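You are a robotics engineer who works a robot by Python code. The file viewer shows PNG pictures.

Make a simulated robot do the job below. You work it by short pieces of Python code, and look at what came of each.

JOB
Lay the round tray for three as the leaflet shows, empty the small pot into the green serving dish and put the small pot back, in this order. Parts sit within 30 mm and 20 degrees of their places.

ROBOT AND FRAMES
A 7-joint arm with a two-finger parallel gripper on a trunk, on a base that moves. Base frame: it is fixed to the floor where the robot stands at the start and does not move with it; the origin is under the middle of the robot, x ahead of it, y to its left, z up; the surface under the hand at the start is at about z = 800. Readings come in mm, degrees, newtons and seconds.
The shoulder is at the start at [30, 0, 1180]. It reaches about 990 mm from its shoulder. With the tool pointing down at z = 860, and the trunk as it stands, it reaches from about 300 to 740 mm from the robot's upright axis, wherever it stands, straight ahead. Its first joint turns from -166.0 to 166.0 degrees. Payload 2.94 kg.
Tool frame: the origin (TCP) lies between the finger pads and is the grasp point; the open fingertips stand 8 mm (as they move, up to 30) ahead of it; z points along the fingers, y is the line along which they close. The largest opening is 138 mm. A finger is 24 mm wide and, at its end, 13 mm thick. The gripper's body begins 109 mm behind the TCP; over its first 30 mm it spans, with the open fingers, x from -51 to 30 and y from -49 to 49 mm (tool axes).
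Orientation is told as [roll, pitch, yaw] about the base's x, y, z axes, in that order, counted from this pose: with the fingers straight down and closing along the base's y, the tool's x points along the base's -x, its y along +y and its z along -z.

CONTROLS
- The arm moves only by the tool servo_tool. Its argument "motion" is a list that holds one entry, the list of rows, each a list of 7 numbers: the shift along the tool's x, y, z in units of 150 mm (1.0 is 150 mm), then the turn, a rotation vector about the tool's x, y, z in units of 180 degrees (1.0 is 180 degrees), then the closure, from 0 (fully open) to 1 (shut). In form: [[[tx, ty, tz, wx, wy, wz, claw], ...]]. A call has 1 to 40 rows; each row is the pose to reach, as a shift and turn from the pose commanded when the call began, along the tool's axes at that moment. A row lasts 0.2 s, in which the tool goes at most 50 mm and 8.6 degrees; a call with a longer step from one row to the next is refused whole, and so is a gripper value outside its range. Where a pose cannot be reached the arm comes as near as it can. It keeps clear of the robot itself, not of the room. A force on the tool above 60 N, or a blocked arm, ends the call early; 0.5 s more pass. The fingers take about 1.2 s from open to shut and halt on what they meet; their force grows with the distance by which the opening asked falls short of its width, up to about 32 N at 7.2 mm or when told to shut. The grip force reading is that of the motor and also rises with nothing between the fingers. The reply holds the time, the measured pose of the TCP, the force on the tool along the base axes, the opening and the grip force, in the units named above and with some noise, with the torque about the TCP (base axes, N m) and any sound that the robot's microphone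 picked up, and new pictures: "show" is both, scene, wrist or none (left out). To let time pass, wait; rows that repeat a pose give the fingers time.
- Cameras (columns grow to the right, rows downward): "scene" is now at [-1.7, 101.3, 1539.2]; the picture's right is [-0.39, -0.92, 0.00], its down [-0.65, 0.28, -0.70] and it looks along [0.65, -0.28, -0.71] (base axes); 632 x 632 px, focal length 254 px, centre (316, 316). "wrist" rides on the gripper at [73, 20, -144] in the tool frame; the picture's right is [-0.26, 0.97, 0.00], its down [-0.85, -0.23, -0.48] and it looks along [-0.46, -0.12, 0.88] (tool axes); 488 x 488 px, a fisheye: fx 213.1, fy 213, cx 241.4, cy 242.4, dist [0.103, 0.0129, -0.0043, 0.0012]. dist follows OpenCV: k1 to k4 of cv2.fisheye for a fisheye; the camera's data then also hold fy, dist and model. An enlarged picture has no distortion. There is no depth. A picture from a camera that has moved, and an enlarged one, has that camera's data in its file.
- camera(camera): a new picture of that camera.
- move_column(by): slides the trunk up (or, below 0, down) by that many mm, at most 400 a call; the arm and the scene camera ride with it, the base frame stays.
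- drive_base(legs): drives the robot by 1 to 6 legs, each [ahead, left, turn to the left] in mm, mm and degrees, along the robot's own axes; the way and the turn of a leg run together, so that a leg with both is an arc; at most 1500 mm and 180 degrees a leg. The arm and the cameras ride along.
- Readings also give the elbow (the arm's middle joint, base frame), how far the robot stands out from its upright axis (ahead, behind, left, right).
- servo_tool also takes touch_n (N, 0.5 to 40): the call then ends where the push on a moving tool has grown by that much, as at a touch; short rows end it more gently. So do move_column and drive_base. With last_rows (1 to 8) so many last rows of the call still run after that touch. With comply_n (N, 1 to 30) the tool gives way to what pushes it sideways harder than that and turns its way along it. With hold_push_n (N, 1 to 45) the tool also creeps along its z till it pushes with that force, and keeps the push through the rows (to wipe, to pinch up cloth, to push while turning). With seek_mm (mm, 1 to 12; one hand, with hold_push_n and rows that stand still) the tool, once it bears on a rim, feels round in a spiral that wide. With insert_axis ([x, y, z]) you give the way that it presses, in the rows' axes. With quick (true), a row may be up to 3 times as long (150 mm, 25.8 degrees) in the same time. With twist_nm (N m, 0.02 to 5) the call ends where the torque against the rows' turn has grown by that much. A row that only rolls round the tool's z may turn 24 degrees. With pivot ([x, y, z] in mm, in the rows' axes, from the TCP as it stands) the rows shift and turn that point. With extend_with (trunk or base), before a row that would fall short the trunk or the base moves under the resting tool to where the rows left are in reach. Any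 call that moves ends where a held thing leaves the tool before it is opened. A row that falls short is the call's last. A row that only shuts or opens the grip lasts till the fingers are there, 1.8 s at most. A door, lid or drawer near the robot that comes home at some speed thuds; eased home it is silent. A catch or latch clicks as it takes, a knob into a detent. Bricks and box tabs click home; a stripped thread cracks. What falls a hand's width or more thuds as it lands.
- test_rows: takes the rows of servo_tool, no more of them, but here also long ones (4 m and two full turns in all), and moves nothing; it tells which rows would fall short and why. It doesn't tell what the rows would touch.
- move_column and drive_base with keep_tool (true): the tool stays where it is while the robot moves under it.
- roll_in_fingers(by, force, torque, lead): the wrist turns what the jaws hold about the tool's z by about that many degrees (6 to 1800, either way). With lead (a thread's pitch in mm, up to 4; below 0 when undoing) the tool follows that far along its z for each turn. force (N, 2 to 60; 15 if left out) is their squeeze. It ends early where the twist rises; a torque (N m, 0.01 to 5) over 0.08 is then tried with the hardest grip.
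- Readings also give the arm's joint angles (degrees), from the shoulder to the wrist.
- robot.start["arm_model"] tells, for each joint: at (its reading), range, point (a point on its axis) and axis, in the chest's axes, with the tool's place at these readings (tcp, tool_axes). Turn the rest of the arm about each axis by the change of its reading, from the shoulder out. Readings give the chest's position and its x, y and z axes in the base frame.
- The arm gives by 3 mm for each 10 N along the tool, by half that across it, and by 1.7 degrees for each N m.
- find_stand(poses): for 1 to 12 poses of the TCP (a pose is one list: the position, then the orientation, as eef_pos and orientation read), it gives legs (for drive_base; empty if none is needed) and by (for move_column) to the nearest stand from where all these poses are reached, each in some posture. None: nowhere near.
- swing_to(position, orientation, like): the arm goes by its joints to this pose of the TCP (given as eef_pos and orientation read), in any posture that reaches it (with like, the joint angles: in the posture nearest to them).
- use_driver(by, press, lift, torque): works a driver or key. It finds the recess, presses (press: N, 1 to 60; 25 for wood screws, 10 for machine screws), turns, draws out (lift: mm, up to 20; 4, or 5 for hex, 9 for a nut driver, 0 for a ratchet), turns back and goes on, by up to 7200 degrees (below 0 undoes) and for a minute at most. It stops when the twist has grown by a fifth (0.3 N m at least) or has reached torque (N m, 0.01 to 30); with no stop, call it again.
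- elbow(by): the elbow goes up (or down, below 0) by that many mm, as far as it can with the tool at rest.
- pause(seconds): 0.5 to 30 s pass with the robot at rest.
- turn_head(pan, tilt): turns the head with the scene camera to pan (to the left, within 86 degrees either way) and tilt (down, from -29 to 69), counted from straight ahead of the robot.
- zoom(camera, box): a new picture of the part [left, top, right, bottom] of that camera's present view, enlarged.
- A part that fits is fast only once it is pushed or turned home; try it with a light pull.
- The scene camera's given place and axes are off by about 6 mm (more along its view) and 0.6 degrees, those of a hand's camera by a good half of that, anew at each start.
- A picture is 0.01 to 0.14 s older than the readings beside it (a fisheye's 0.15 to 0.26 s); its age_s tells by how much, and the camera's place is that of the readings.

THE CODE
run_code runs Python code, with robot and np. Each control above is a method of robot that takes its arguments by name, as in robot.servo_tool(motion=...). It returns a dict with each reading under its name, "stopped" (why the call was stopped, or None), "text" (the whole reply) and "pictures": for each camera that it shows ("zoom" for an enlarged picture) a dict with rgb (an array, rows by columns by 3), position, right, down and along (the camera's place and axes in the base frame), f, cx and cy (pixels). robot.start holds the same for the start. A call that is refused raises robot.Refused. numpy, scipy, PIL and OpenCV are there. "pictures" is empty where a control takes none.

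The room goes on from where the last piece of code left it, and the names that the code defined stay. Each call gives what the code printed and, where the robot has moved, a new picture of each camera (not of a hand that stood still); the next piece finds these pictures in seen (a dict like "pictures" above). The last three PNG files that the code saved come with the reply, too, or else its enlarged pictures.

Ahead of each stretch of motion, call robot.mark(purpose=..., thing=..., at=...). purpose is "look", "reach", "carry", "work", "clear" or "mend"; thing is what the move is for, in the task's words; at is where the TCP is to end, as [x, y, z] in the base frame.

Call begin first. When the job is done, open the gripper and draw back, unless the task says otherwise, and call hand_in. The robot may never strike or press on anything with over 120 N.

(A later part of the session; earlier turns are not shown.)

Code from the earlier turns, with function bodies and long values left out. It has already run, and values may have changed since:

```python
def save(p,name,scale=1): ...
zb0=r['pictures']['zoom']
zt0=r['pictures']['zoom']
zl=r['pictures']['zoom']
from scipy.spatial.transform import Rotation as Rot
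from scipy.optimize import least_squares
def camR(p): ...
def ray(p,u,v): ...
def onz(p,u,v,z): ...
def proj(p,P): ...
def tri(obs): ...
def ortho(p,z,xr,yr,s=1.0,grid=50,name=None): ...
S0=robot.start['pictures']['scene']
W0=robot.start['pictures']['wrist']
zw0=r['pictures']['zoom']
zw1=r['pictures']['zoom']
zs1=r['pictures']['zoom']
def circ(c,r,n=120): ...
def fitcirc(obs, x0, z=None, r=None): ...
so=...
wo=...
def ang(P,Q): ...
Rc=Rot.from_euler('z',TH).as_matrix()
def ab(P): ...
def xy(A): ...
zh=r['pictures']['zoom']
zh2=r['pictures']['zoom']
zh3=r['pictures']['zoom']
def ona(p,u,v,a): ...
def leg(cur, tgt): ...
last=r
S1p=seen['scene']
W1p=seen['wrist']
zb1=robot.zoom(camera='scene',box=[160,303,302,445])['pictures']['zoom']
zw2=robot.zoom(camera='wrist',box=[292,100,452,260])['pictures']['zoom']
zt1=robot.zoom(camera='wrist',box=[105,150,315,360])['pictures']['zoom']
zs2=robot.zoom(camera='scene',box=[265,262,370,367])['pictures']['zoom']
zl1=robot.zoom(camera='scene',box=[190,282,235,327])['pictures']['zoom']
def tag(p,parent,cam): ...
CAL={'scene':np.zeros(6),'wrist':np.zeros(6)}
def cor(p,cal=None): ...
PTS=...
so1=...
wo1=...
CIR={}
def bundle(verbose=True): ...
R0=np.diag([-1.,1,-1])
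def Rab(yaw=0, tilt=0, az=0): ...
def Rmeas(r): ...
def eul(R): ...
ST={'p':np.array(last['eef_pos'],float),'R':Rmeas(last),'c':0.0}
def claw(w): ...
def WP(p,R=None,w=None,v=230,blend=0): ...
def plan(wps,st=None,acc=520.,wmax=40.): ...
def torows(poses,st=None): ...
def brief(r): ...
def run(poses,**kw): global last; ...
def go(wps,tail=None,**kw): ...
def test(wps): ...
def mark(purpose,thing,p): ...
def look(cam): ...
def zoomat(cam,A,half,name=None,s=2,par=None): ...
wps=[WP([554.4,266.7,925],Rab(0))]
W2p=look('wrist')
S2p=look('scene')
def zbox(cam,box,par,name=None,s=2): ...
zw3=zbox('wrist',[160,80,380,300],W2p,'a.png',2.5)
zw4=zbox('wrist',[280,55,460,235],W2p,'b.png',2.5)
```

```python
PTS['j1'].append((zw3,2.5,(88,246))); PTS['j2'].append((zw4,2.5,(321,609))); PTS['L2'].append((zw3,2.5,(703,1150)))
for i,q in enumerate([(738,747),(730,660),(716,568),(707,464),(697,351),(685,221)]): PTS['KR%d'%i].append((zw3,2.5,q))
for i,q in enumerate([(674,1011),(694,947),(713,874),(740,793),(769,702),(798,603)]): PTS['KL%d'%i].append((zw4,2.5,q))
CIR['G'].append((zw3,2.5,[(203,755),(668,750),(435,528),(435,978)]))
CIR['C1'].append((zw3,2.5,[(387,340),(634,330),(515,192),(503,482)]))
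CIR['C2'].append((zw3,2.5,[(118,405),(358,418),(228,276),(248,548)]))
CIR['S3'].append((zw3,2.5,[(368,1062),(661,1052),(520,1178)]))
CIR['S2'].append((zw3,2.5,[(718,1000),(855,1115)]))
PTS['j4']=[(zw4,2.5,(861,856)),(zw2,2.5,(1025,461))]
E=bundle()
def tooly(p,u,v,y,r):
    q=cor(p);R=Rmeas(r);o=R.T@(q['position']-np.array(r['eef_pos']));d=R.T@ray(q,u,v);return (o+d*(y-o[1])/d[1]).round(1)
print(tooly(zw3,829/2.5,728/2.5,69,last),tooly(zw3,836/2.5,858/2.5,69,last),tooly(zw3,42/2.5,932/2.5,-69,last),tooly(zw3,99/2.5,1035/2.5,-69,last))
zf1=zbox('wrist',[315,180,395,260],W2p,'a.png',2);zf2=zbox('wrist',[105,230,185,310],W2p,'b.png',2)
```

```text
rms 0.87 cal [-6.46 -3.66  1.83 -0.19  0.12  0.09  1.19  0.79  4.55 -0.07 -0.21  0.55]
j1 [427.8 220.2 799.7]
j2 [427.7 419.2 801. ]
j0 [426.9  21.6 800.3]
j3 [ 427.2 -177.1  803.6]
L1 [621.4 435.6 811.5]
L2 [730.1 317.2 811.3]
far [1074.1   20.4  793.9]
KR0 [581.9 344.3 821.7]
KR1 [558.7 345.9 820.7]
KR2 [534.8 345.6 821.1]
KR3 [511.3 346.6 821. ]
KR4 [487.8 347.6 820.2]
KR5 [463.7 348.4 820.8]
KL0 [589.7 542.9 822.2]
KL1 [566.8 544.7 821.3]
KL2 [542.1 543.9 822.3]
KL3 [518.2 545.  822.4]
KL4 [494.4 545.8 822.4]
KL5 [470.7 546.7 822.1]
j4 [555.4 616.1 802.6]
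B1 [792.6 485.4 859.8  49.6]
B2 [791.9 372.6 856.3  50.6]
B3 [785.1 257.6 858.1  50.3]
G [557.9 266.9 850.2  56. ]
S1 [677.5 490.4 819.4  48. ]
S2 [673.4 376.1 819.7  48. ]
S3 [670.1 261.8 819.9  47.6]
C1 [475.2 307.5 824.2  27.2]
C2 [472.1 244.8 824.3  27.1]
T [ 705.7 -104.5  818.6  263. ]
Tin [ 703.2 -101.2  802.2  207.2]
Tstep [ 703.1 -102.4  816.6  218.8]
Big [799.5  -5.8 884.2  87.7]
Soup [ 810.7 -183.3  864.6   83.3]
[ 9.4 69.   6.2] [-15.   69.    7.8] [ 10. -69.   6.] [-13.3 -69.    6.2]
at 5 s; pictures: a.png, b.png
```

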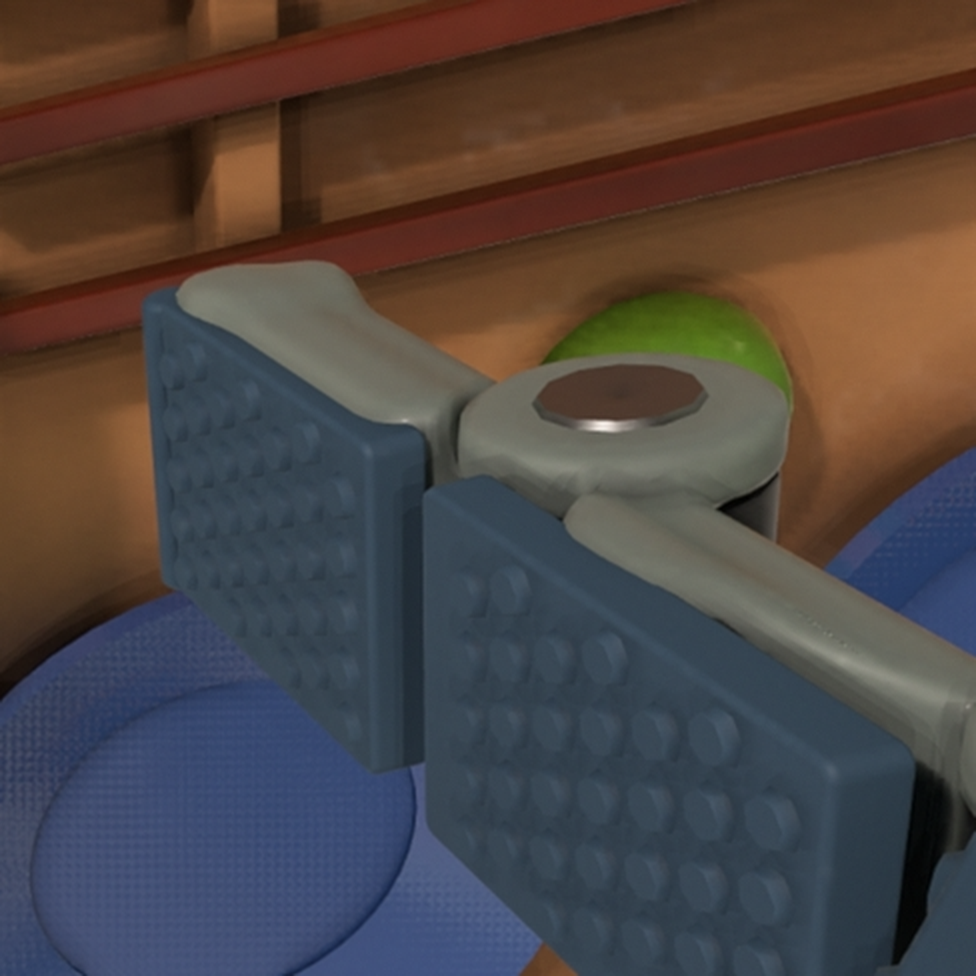

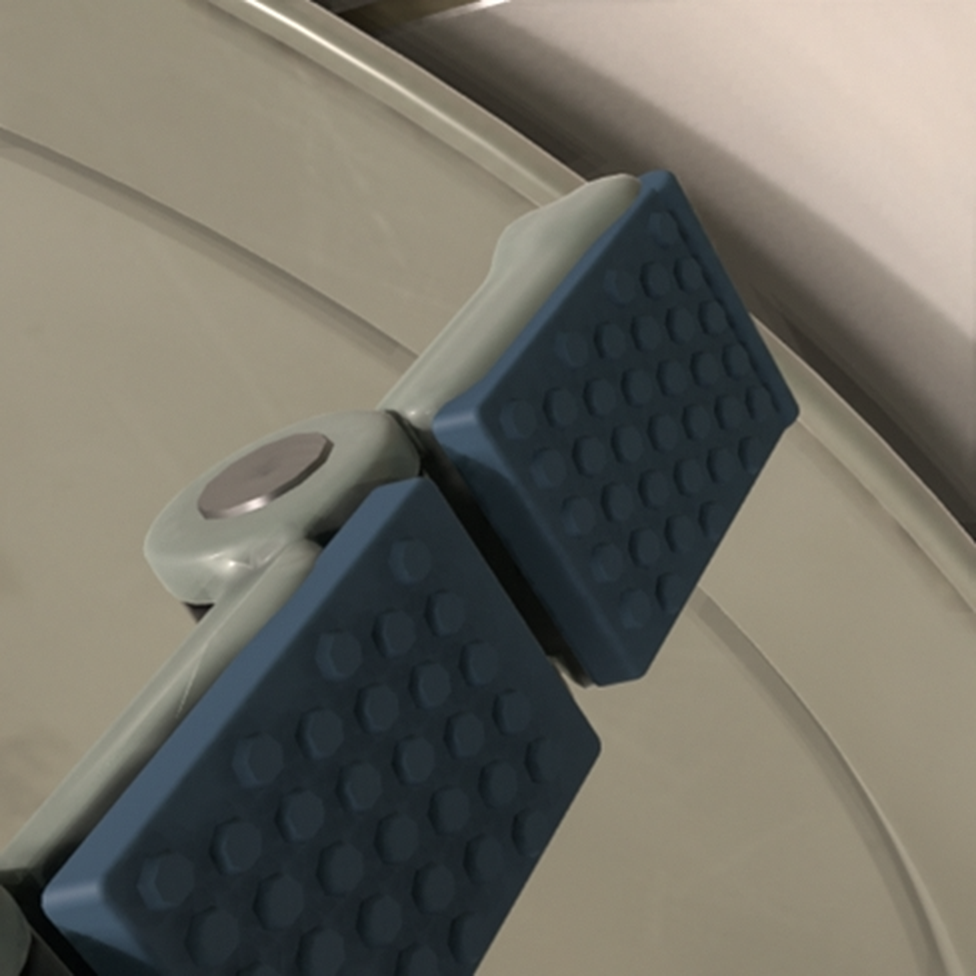

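```python
Rt=Rmeas(last);pt=np.array(last['eef_pos'],float)
FIX=[(zf1,2,(144,300),pt+Rt@[11.5,69.3,7.5]),(zf1,2,(161,582),pt+Rt@[-11.5,69.3,7.5]),(zf2,2,(671,172),pt+Rt@[11.5,-69.3,7.5]),(zf2,2,(800,413),pt+Rt@[-11.5,-69.3,7.5])]
import inspect
def bundle(verbose=True):
    pk=list(PTS);ck=list(CIR)
    x0=list(CAL['scene'])+list(CAL['wrist'])
    for k in pk: x0+=list(tri([(cor(p),u/s,v/s) for p,s,(u,v) in PTS[k]])[0])
    for k in ck:
        p,s,pts=CIR[k][0]; c=onz(p,*(np.mean(pts,0)/s),830); x0+=list(fitcirc([(cor(p),s,pts) for p,s,pts in CIR[k]],[c[0],c[1],830,50 if k[0]!='T' else 230])[0])
    def res(x):
        cal={'scene':x[:6],'wrist':x[6:12]};cache={}
        def C(p):
            if id(p) not in cache: cache[id(p)]=cor(p,cal)
            return cache[id(p)]
        out=list(x[:6]/np.array([4,4,7,.5,.5,.5]))+list(x[6:12]/np.array([2.2,2.2,4,.28,.28,.28]));i=12
        for p,s,(u,v),X in FIX:
            q=C(p);out+=list(np.cross(X-q['position'],ray(q,u/s,v/s))/0.5)
        for k in pk:
            X=x[i:i+3];i+=3
            for p,s,(u,v) in PTS[k]:
                q=C(p);out+=list(np.cross(X-q['position'],ray(q,u/s,v/s))/0.9)
        for k in ck:
            c=x[i:i+4];i+=4
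            for p,s,pts in CIR[k]:
                q=C(p)
                for u,v in pts:
                    P=onz(q,u/s,v/s,c[2]);out.append((np.hypot(P[0]-c[0],P[1]-c[1])-c[3])/0.9)
        return np.array(out)
    o=least_squares(res,np.array(x0),loss='soft_l1',x_scale='jac',max_nfev=30);x=o.x
    CAL['scene']=x[:6];CAL['wrist']=x[6:12];E={};i=12
    for k in pk: E[k]=ab(x[i:i+3]);i+=3
    for k in ck: E[k]=np.r_[ab(x[i:i+3]),x[i+3]];i+=4
    if verbose:
        print('rms',np.std(o.fun).round(2),'cal',x[:12].round(2))
        for k in E: print(k,E[k].round(1))
    return E
E=bundle()
ST['p']=np.array(last['eef_pos'],float);ST['R']=Rmeas(last)
G=E['G'];gp=[G[0],G[1],G[2]+2]
mark('reach','green serving dish',gp)
r=go([WP(gp,Rab(0),v=130)],tail=105)
```

```text
rms 0.87 cal [-4.09 -1.93  0.88 -0.15 -0.06 -0.1   0.59 -1.94  3.73 -0.23 -0.1   0.37]
j1 [425.9 220.  799.3]
j2 [425.1 419.1 800.4]
j0 [425.5  21.4 800.7]
j3 [ 426.7 -177.9  801.8]
L1 [618.5 436.3 811.3]
L2 [728.1 318.4 811. ]
far [1078.9   22.4  790.5]
KR0 [579.3 344.7 821.6]
KR1 [556.2 346.3 820.6]
KR2 [532.3 345.8 821. ]
KR3 [508.8 346.7 820.8]
KR4 [485.4 347.7 820. ]
KR5 [461.2 348.4 820.4]
KL0 [586.6 543.5 821.7]
KL1 [563.6 545.2 820.9]
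KL2 [538.9 544.3 821.8]
KL3 [515.  545.3 821.9]
KL4 [491.2 546.  821.8]
KL5 [467.5 546.8 821.5]
j4 [552.4 618.  800.7]
B1 [789.7 486.9 859.7  49.6]
B2 [789.5 374.  856.3  50.6]
B3 [783.3 259.  857.8  50.4]
G [555.7 267.2 850.1  56.1]
S1 [674.5 491.3 819.2  48. ]
S2 [671.  377.  819.6  48.1]
S3 [668.2 262.6 819.7  47.7]
C1 [472.8 307.5 824.   27.2]
C2 [470.1 244.8 824.   27.1]
T [ 705.6 -104.1  817.5  263.7]
Tin [ 703.5 -100.9  800.4  208. ]
Tstep [ 703.1 -102.   815.3  219.4]
Big [798.8  -4.7 884.   87.9]
Soup [ 811.5 -182.9  863.6   83.7]
t 6.9 ab [558.2 266.1 850. ] ori [0.3 0.  0.2] F [0.0, 0.7, 0.2] T [0.05, -0.01, -0.01] w 105.4 g 0.2 q [-28, 45, -22, 111, 33, 30, -18] stop None
   > joints allow a turn about the tool's z of: [220.0, -230.0]
   dev [ 2.4 -1.1 -2.1]
at 7 s; pictures: scene, wrist
```

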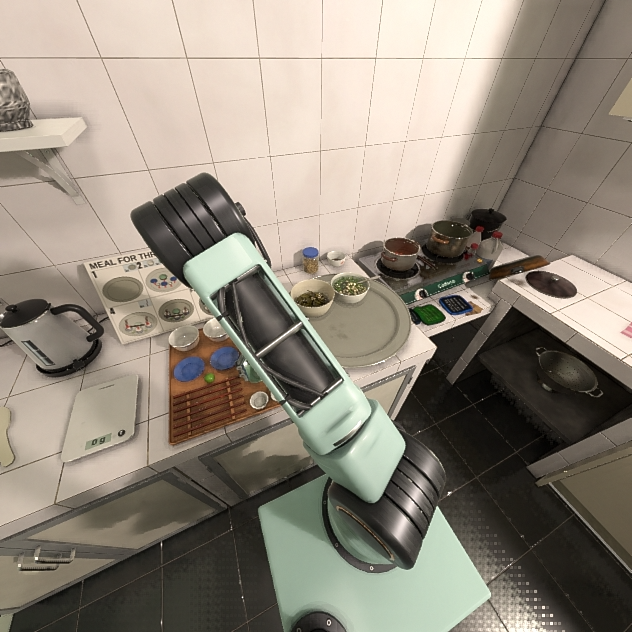

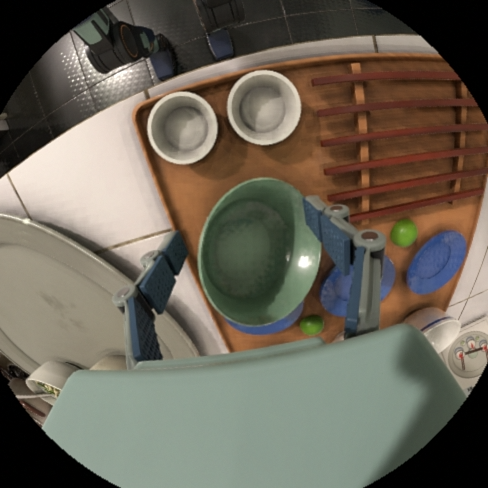

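```python
W3p=look('wrist')
zw5=zbox('wrist',[140,140,360,360],W3p,'a.png',2.5)
zw6=zbox('wrist',[135,55,315,235],W3p,'b.png',2.5)
save(W3p,'c.png',2)
print(W3p['position'],ab(W3p['position']))
```

```text
[557.   79.8 998. ] [485.06121161 285.18881638 998.        ]
at 7 s; pictures: a.png, b.png, c.png
```

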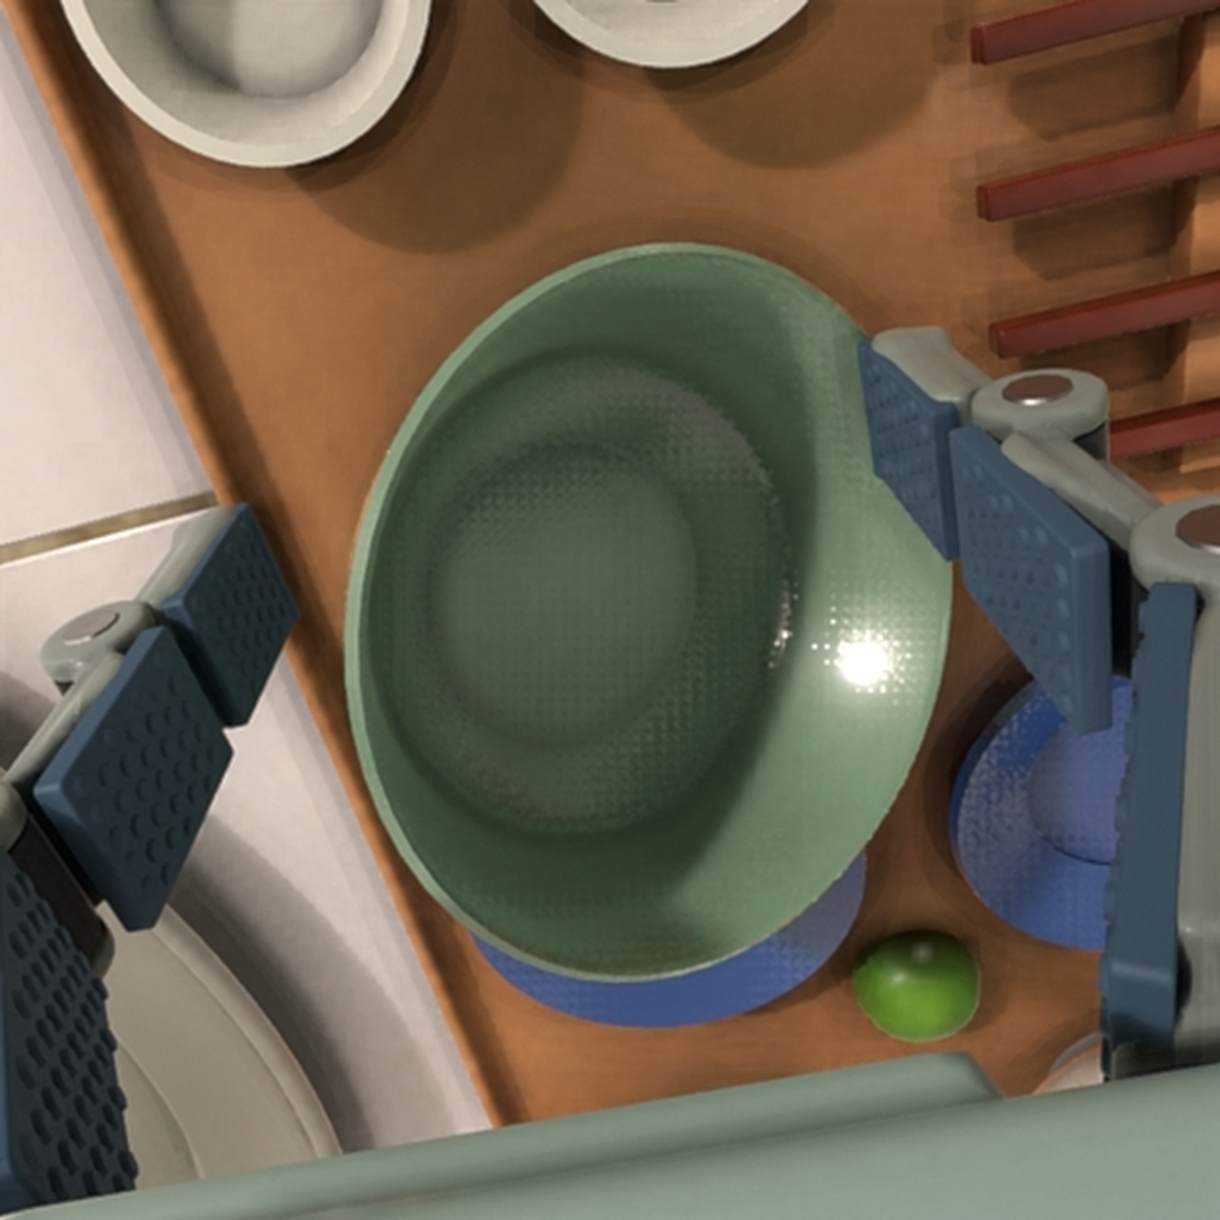

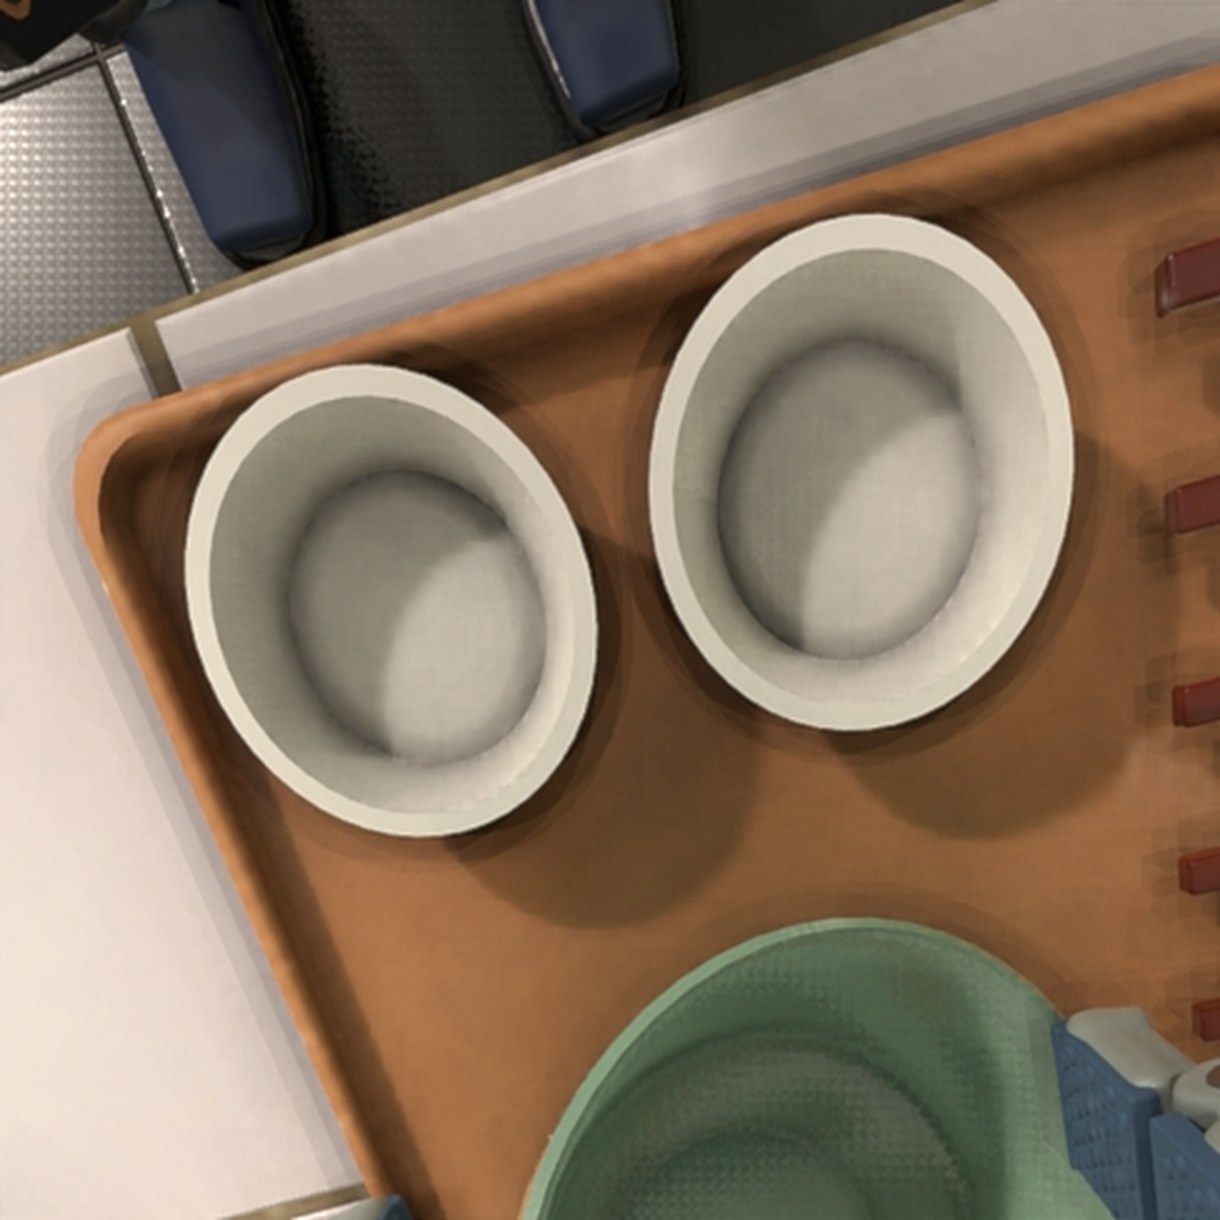

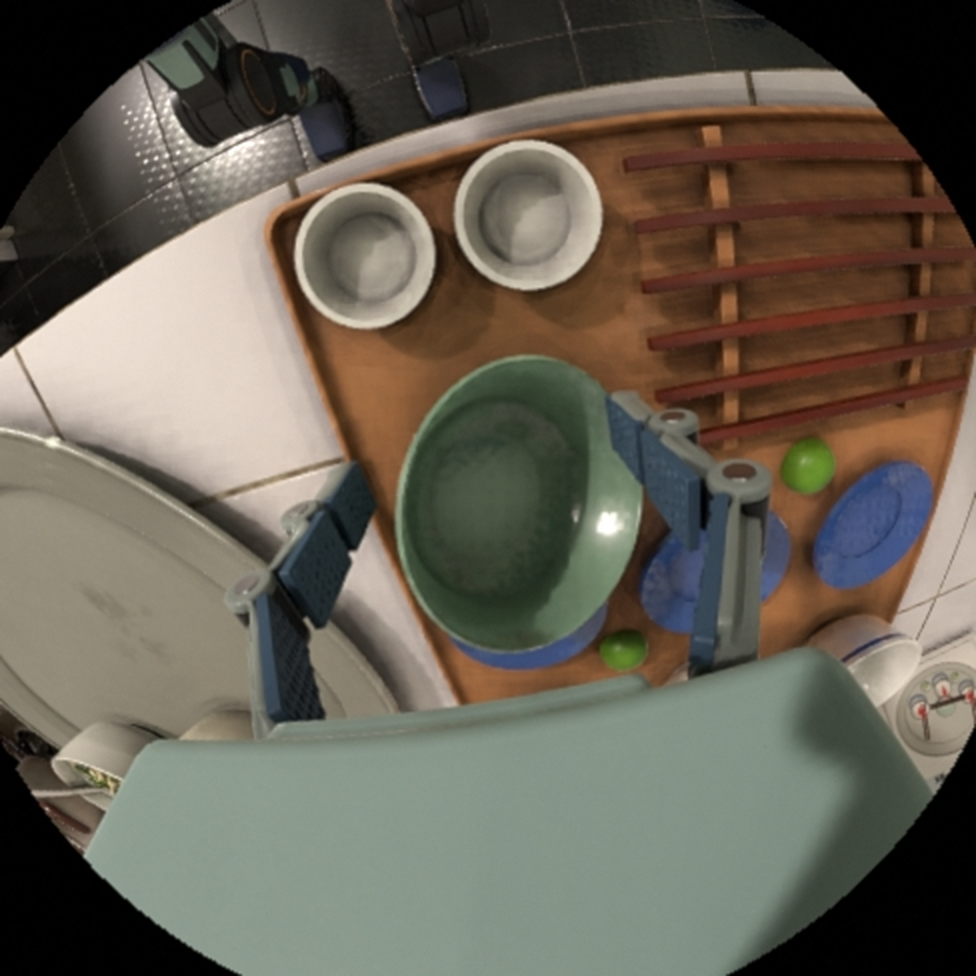

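```python
def toolof(p):
    # tool pose from the wrist camera's given pose
    Rcam=camR(W0); Rt0=R0; Rrel=Rt0.T@Rcam; prel=Rt0.T@(W0['position']-np.array([413.0,-128.2,1162.8]))
    R=p['Rp']@Rrel.T; return np.array(p['position'])-R@prel,R
def tooly2(p,s,u,v,y):
    pt,R=toolof(p);q=cor(p);o=R.T@(q['position']-pt);d=R.T@ray(q,u/s,v/s);return (o+d*(y-o[1])/d[1]).round(1)
pt,R=toolof(zw5);print(ab(pt),eul(R))
print(tooly2(zw5,2.5,859,345,53),tooly2(zw5,2.5,873,472,53),tooly2(zw5,2.5,246,503,-53),tooly2(zw5,2.5,300,615,-53))
rim=[(345,650),(375,480),(450,355),(560,272),(680,242),(800,283),(953,600),(930,720),(860,850),(760,942),(630,981),(500,945),(400,850)]
def fittilt(p,s,pts,r,x0):
    q=cor(p)
    def res(x):
        n=Rot.from_rotvec([x[3],x[4],0]).apply([0,0,1]);out=[]
        for u,v in pts:
            d=ray(q,u/s,v/s);P=q['position']+d*((x[:3]-q['position'])@n)/(d@n);out.append(np.linalg.norm(P-x[:3])-r)
        return out
    o=least_squares(res,x0);x=o.x;return ab(x[:3]).round(1),ab(Rot.from_rotvec([x[3],x[4],0]).apply([0,0,1])).round(3),np.std(o.fun).round(2)
for t in ([0,0],[-.3,0.1],[.3,-.1]): print(fittilt(zw5,2.5,rim,56,np.r_[xy(G[:3]),t]))
for k,pts in (('C1',[(648,490),(1075,455),(870,213),(850,731)]),('C2',[(184,560),(598,630),(360,364),(425,837)])):
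    f,e=fitcirc([(cor(zw6),2.5,pts)],[500,100,824,27],z=824);print(k,ab(f[:3]),f[3],e)
```

```text
[557.1399421  265.13673135 852.53014755] [  0.34635583   0.1155973  -22.08723842]
[17.4 53.   5.7] [-4.8 53.   8.3] [ 10.3 -53.   26. ] [-14.7 -53.   26.6]
(array([571.6, 286.1, 859.9]), array([-0.206,  0.548,  0.811]), np.float64(0.26))
(array([571.6, 286.1, 859.9]), array([-0.206,  0.548,  0.811]), np.float64(0.26))
(array([564.3, 269.6, 856.5]), array([-0.651, -0.468,  0.598]), np.float64(0.22))
C1 [471.8432806  308.19373542 824.        ] 27.2 0.02
C2 [468.95891029 244.86269715 824.        ] 27.3 0.04
at 7 s; pictures: none, as the robot has not moved
```

```python
S3p=look('scene')
z=zbox('scene',[205,325,305,425],S3p,'a.png',1.6); zsx=z
f,e=fitcirc([(cor(zw5),2.5,[(472,935),(560,1005),(665,1027),(790,988),(866,870)])],[700,0,819.7,47.7],z=819.7,r=47.7);print('S3',ab(f[:3]),e)
for r_ in (55,56,57): print(r_,fittilt(zw5,2.5,rim,r_,np.r_[xy(G[:3]),0,0]))
zf3=zbox('wrist',[280,170,380,270],W3p,'b.png',2)
```

```text
S3 [668.44859354 263.12622026 819.7       ] 0.56
55 (array([570. , 286.1, 862.3]), array([-0.206,  0.548,  0.811]), np.float64(0.26))
56 (array([571.6, 286.1, 859.9]), array([-0.206,  0.548,  0.811]), np.float64(0.26))
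57 (array([573.1, 286.1, 857.6]), array([-0.206,  0.548,  0.811]), np.float64(0.27))
at 7 s; pictures: a.png, b.png
```

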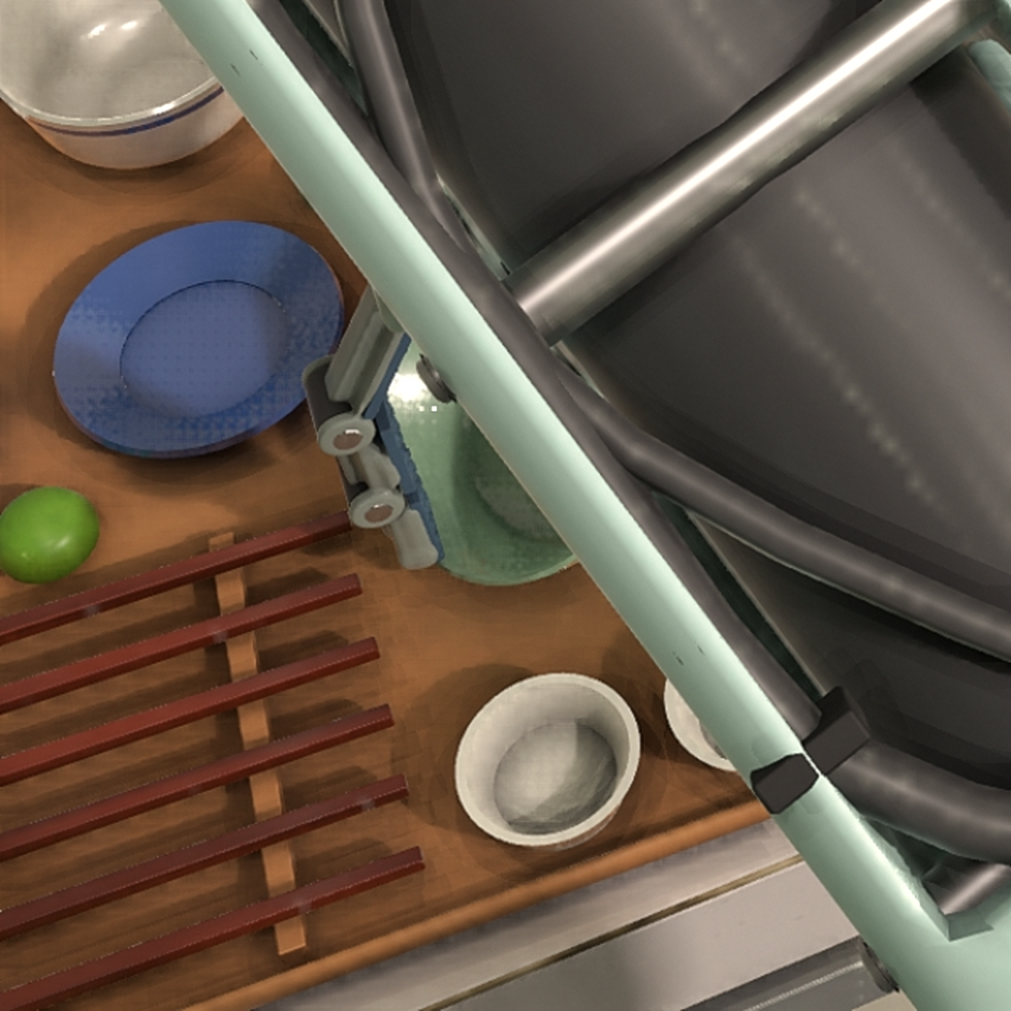

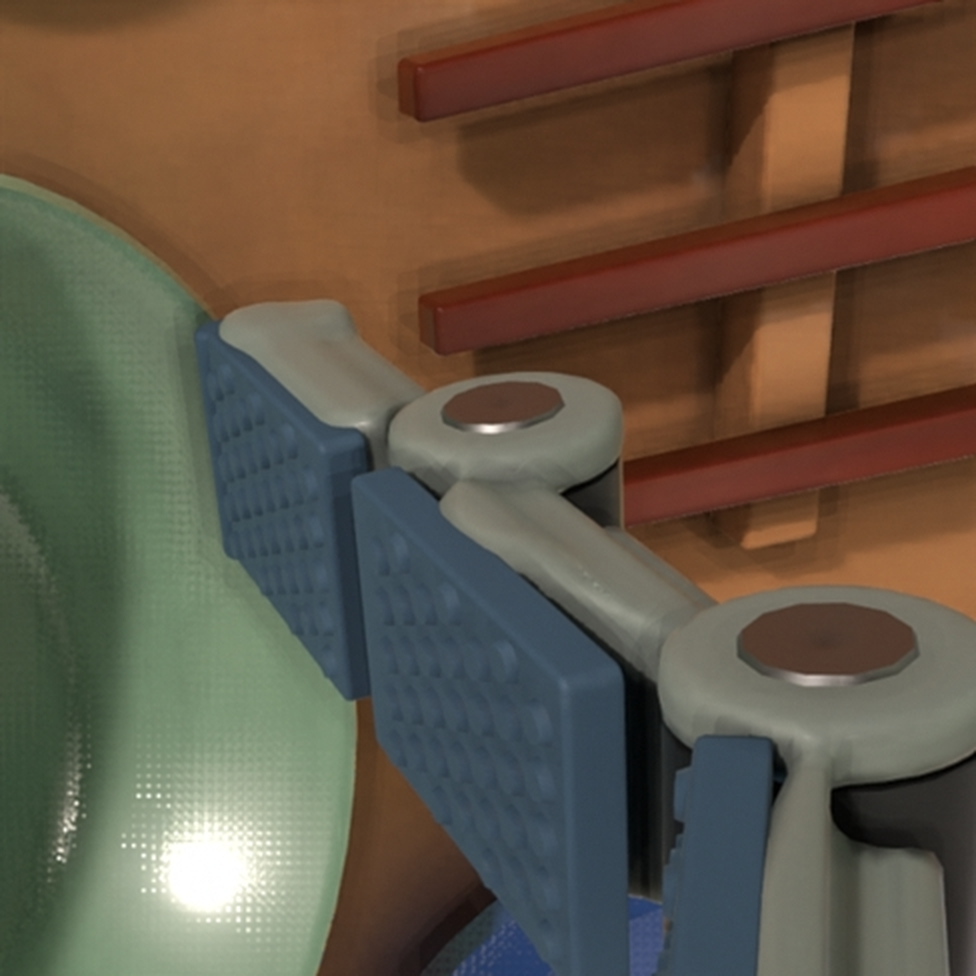

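```python
ST['p']=ST['p']+xy([1.8,-0.5,-1.0])  # the pose really commanded
a0=ab(ST['p'])
mark('mend','green serving dish',[a0[0],a0[1],895])
r=go([WP([a0[0],a0[1],880],v=22),WP([a0[0],a0[1],895],w=138,v=40)])
W4p=look('wrist'); zw7=zbox('wrist',[150,120,350,320],W4p,'a.png',2)
```

```text
t 9.1 ab [557.2 265.7 896.3] ori [0.3 0.  0.2] F [0.3, 0.2, 0.9] T [-0.01, 0.0, 0.02] w 138.0 g 0.1 q [-31, 40, -26, 112, 30, 35, -15] stop None
   > joints allow a turn about the tool's z of: [210.0, -230.0]
   dev [-0.3 -1.   1.3]
at 9 s; pictures: scene, wrist, a.png
```

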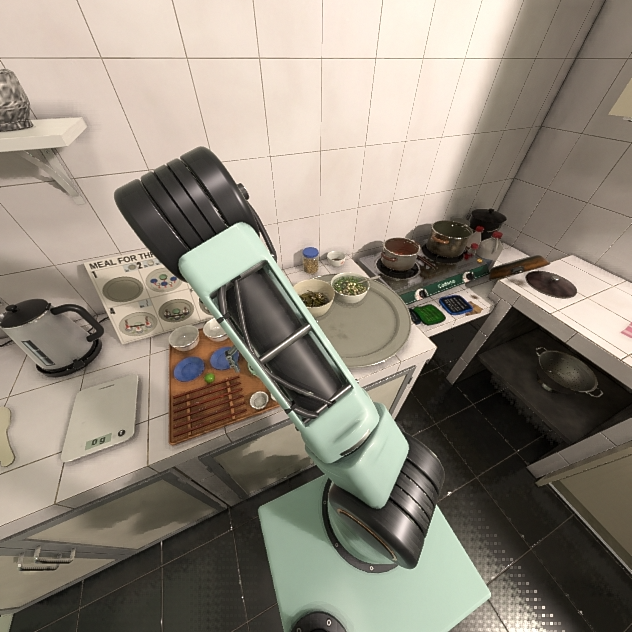

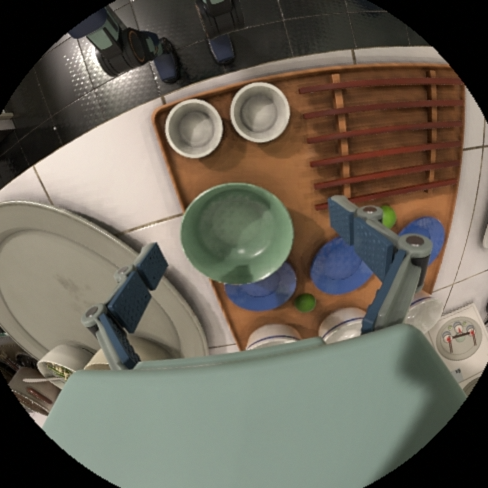

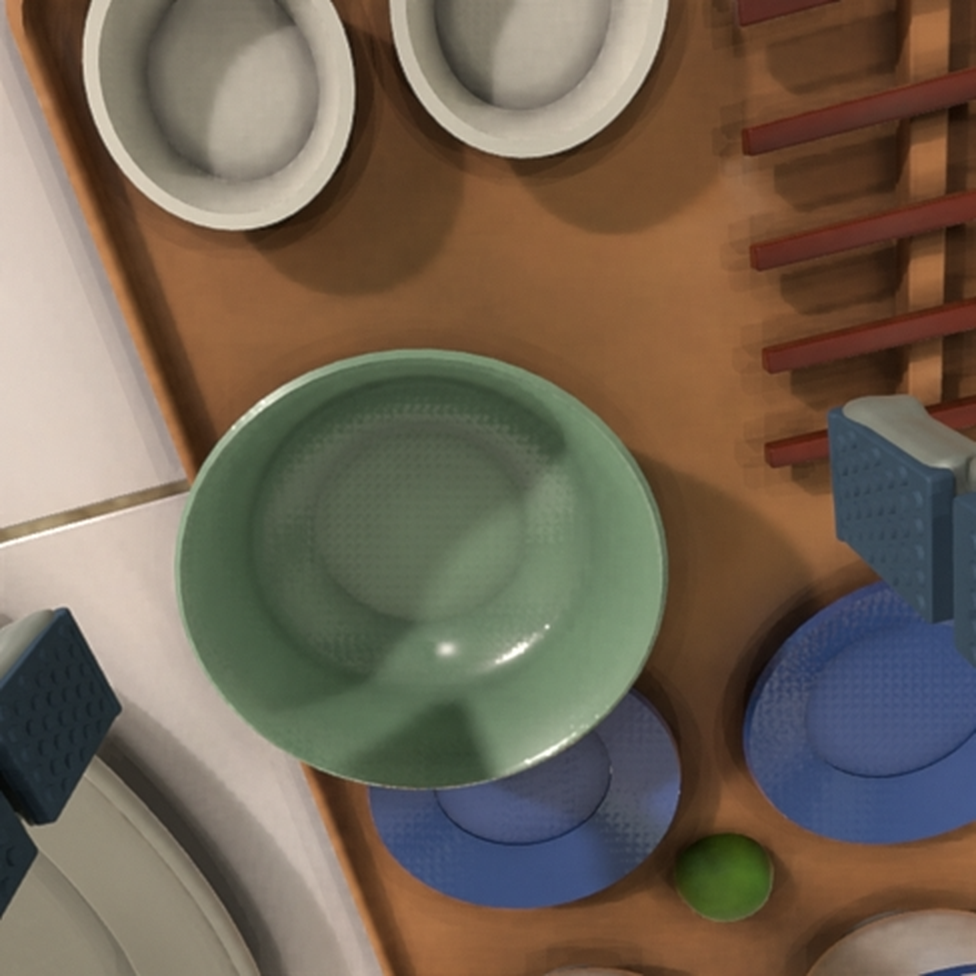

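```python
def tips(pR,sR,cR,pL,sL,cL,w):
    def res(x):
        A=np.mean([tooly3(pR,sR,*c,x[0]+w/2) for c in cR],0);B=np.mean([tooly3(pL,sL,*c,x[0]-w/2) for c in cL],0);return [A[2]-B[2]],A,B
    o=least_squares(lambda x:res(x)[0],[0.]);_,A,B=res(o.x);return o.x.round(1),A.round(1),B.round(1)
def tooly3(p,s,u,v,y):
    pt,R=toolof(p);q=cor(p);o=R.T@(q['position']-pt);d=R.T@ray(q,u/s,v/s);return (o+d*(y-o[1])/d[1])
print(tips(zf1,2,[(144,300),(161,582)],zf2,2,[(671,172),(800,413)],138.6))
print(tips(zw5,2.5,[(859,345),(873,472)],zw5,2.5,[(246,503),(300,615)],106))
print(tips(zw7,2,[(828,411),(836,540)],zw7,2,[(67,608),(122,710)],138.6))
f,e=fitcirc([(cor(zw7),2,[(175,565),(669,565),(420,348),(420,790)])],[600,0,850,56],r=56.1);print(ab(f[:3]),e)
f,e=fitcirc([(cor(zw7),2,[(175,565),(669,565),(420,348),(420,790)])],[600,0,850,56],z=850.1);print(ab(f[:3]),f[3],e)
g=ab(f[:3]);gp=[g[0],g[1],848]
mark('reach','green serving dish',gp)
r=go([WP([g[0],g[1],880],Rab(0),v=120,blend=10),WP(gp,v=100)])
W5p=look('wrist');save(W5p,'a.png',2)
```

```text
(array([2.8]), array([ 0.5, 72.1,  6.8]), array([  0.7, -66.5,   6.8]))
(array([2.8]), array([ 0.5, 55.8, 20.1]), array([  0.6, -50.2,  20.1]))
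(array([2.8]), array([ 0.4, 72.1,  6.6]), array([  0.7, -66.5,   6.6]))
[579.30677547 257.26223955 855.1       ] 0.1
[581.89479135 256.48624097 850.1       ] 57.6 0.11
t 10.3 ab [584.3 254.6 848.6] ori [ 0.  -0.1  0.2] F [0.7, -0.3, -0.2] T [0.04, 0.0, 0.03] w 138.0 g 0.1 q [-27, 48, -24, 106, 33, 33, -19] stop None
   > joints allow a turn about the tool's z of: [210.0, -230.0]
   dev [ 2.4 -1.8  0.6]
at 10 s; pictures: scene, wrist, a.png
```

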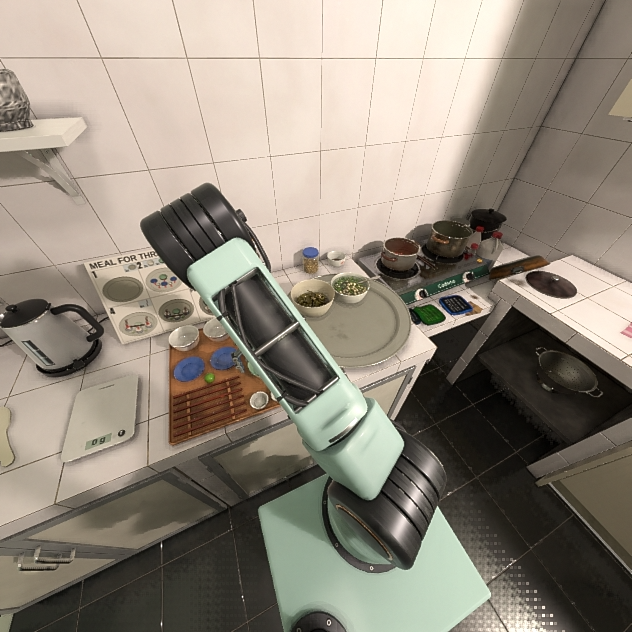

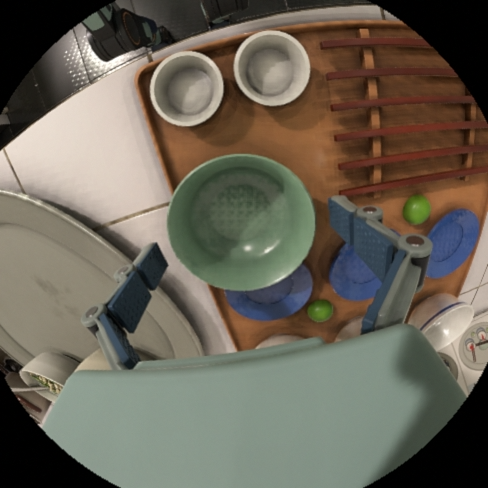

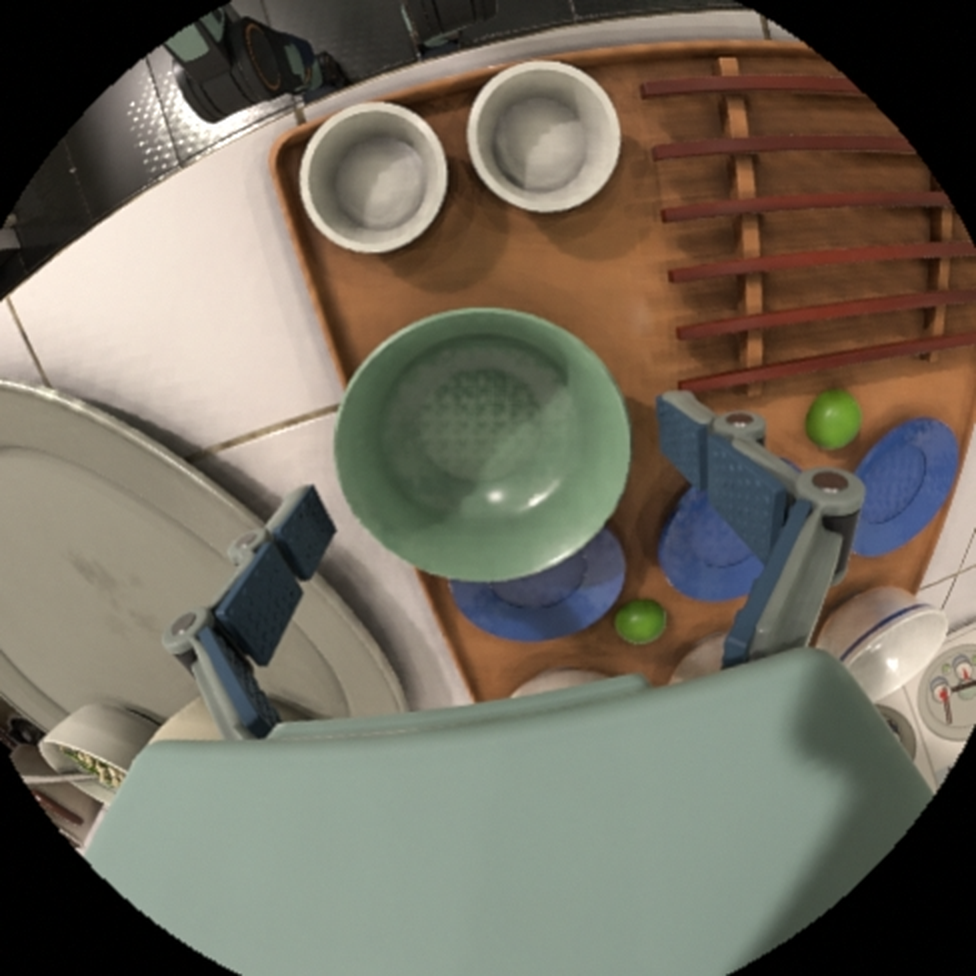

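```python
for i in range(3):
    p=look('wrist');print(p['position'],p['along'],p['age_s'])
PREL=np.array([73,20.3,-144.4]);RREL=R0.T@camR(W0)
def toolof(p):
    R=p['Rp']@RREL.T; U,_,Vt=np.linalg.svd(R);R=U@Vt; return np.array(p['position'])-R@PREL,R
pt,Rt=toolof(zf1)
FIX=[(zf1,2,(144,300),pt+Rt@[11.5,69.3,7.5]),(zf1,2,(161,582),pt+Rt@[-11.5,69.3,7.5]),(zf2,2,(671,172),pt+Rt@[11.5,-69.3,7.5]),(zf2,2,(800,413),pt+Rt@[-11.5,-69.3,7.5])]
CIR['C1'].append((zw6,2.5,[(648,490),(1075,455),(870,213),(850,731)]));CIR['C2'].append((zw6,2.5,[(184,560),(598,630),(360,364),(425,837)]))
PTS['j1'].append((zw6,2.5,(142,320)));PTS['L2'].append((zw5,2.5,(917,985)))
E=bundle()
print(tips(zf1,2,[(144,300),(161,582)],zf2,2,[(671,172),(800,413)],138.6))
print(tips(zw5,2.5,[(859,345),(873,472)],zw5,2.5,[(246,503),(300,615)],106))
W5p=look('wrist');zw8=zbox('wrist',[150,130,350,330],W5p,'a.png',2);print(ab(toolof(W5p)[0]),ab(ST['p']))
```

```text
[576.2  59.9 994.1] [ 0.38   -0.2872 -0.8792] 0.23
[576.2  59.9 994.1] [ 0.38   -0.2872 -0.8792] 0.23
[576.2  59.9 994.1] [ 0.38   -0.2872 -0.8792] 0.23
rms 0.86 cal [-3.95 -3.85  3.03 -0.22  0.01  0.   -0.7   0.1   4.82 -0.09 -0.09  0.47]
j1 [426.8 218.8 800.6]
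j2 [426.6 417.5 801.4]
j0 [426.5  20.6 801.2]
j3 [ 427.2 -177.3  804.8]
L1 [619.5 434.2 812.3]
L2 [728.6 316.4 811.8]
far [1074.9   20.7  792.7]
KR0 [580.4 343.  822.4]
KR1 [557.3 344.5 821.5]
KR2 [533.5 344.1 821.8]
KR3 [510.1 345.1 821.6]
KR4 [486.7 346.1 820.8]
KR5 [462.6 346.9 821.2]
KL0 [587.9 541.3 822.7]
KL1 [565.  543.1 821.9]
KL2 [540.3 542.2 822.9]
KL3 [516.5 543.2 822.9]
KL4 [492.8 544.  822.9]
KL5 [469.1 544.9 822.6]
j4 [554.8 619.8 798.4]
B1 [790.8 484.5 860.   49.5]
B2 [790.2 371.8 856.6  50.5]
B3 [783.8 257.1 858.2  50.2]
G [556.9 265.7 850.5  55.9]
S1 [675.4 489.  820.2  47.9]
S2 [671.8 375.  820.3  48. ]
S3 [669.  260.9 820.2  47.5]
C1 [473.9 306.1 825.1  27.1]
C2 [471.1 243.5 825.   27. ]
T [ 705.3 -104.7  818.5  262.7]
Tin [ 702.3 -101.2  802.9  206.6]
Tstep [ 701.8 -102.2  817.9  217.9]
Big [798.2  -6.  884.8  87.4]
Soup [ 809.7 -183.   865.1   83.1]
(array([0.2]), array([-0.5, 69.5,  7.8]), array([ -0.1, -69.1,   7.8]))
(array([0.2]), array([-0.5, 53.2, 21.1]), array([ -0.2, -52.8,  21.1]))
[583.40230329 254.28815787 849.64018833] [581.89479135 256.48624097 848.        ]
at 10 s; pictures: a.png
```

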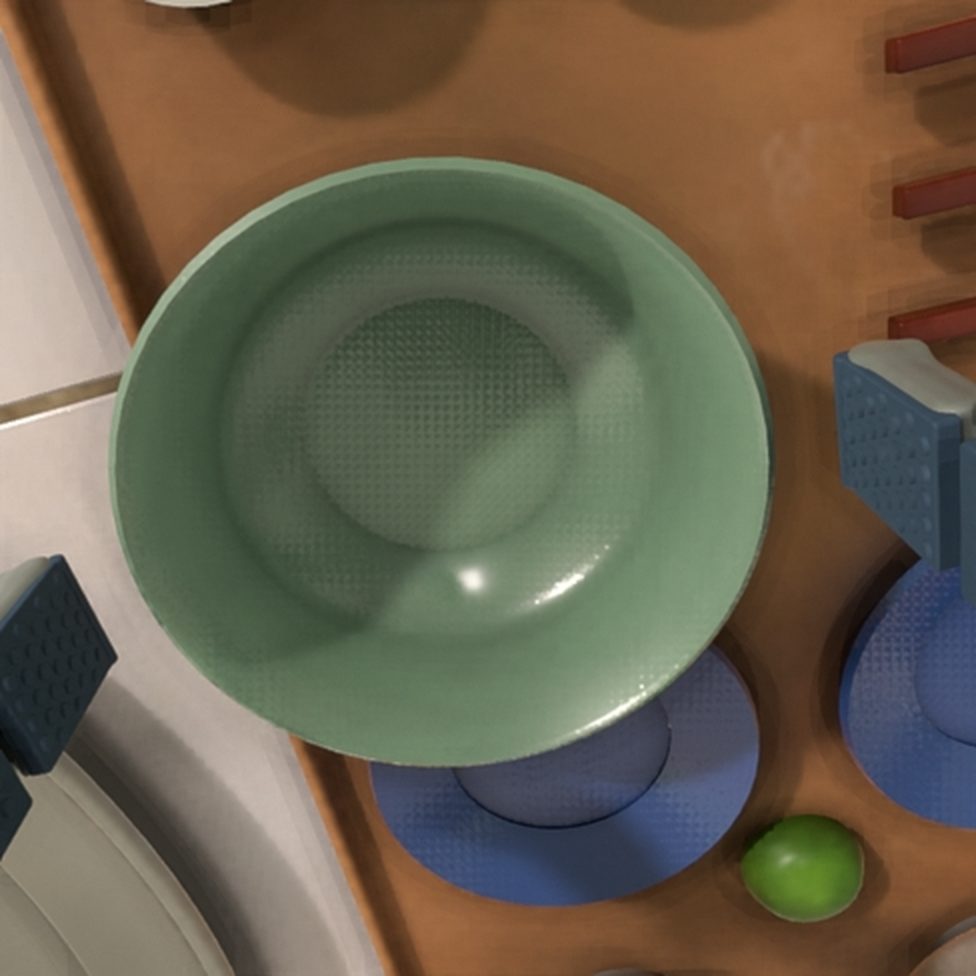

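```python
pts=[(109,465),(775,465),(440,156),(440,768),(200,243),(690,240),(690,670),(200,676)]
print(fittilt(zw8,2,pts,56,np.r_[xy([580,256,850]),0,0]))
f,e=fitcirc([(cor(zw8),2,pts)],[600,0,850,56],r=56);print(ab(f[:3]),e)
f,e=fitcirc([(cor(zw8),2,pts),(cor(zw7),2,[(175,565),(669,565),(420,348),(420,790)])],[600,0,850,56]);print(ab(f[:3]),f[3],e)
for nm,z,s,q in (('L2',zw8,2,(802,867)),('L2 7',zw7,2,(723,877)),('L2 5',zw5,2.5,(917,985)),('L2 3',zw3,2.5,(703,1150))): print(nm,ab(onz(cor(z),q[0]/s,q[1]/s,812)))
```

```text
(array([578.2, 255.9, 849.9]), array([-0.01 ,  0.014,  1.   ]), np.float64(0.51))
[578.20589608 255.72989998 850.3       ] 0.48
[580.1036334  255.31929914 849.8       ] 56.7 1.65
L2 [724.89170704 316.47861881 812.        ]
L2 7 [733.22989859 317.69432685 812.        ]
L2 5 [728.90591945 316.71478866 812.        ]
L2 3 [728.56077112 315.98758361 812.        ]
at 10 s; pictures: none, as the robot has not moved
```

```python
def grip(w,n=1,**kw): return run([(ST['p'],ST['R'],claw(w))]*n,**kw)
r=grip(105)
```

```text
t 11.7 ab [584.3 254.6 848.7] ori [ 0.1 -0.1  0.2] F [0.5, 0.5, 0.3] T [0.04, 0.0, -0.05] w 111.3 g 19.1 q [-27, 48, -24, 106, 33, 33, -19] stop None
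   > mean force: [0.09, 0.12, 0.2]
   > joints allow a turn about the tool's z of: [210.0, -230.0]
   dev [ 2.4 -1.8  0.7]
at 12 s; pictures: scene, wrist
```

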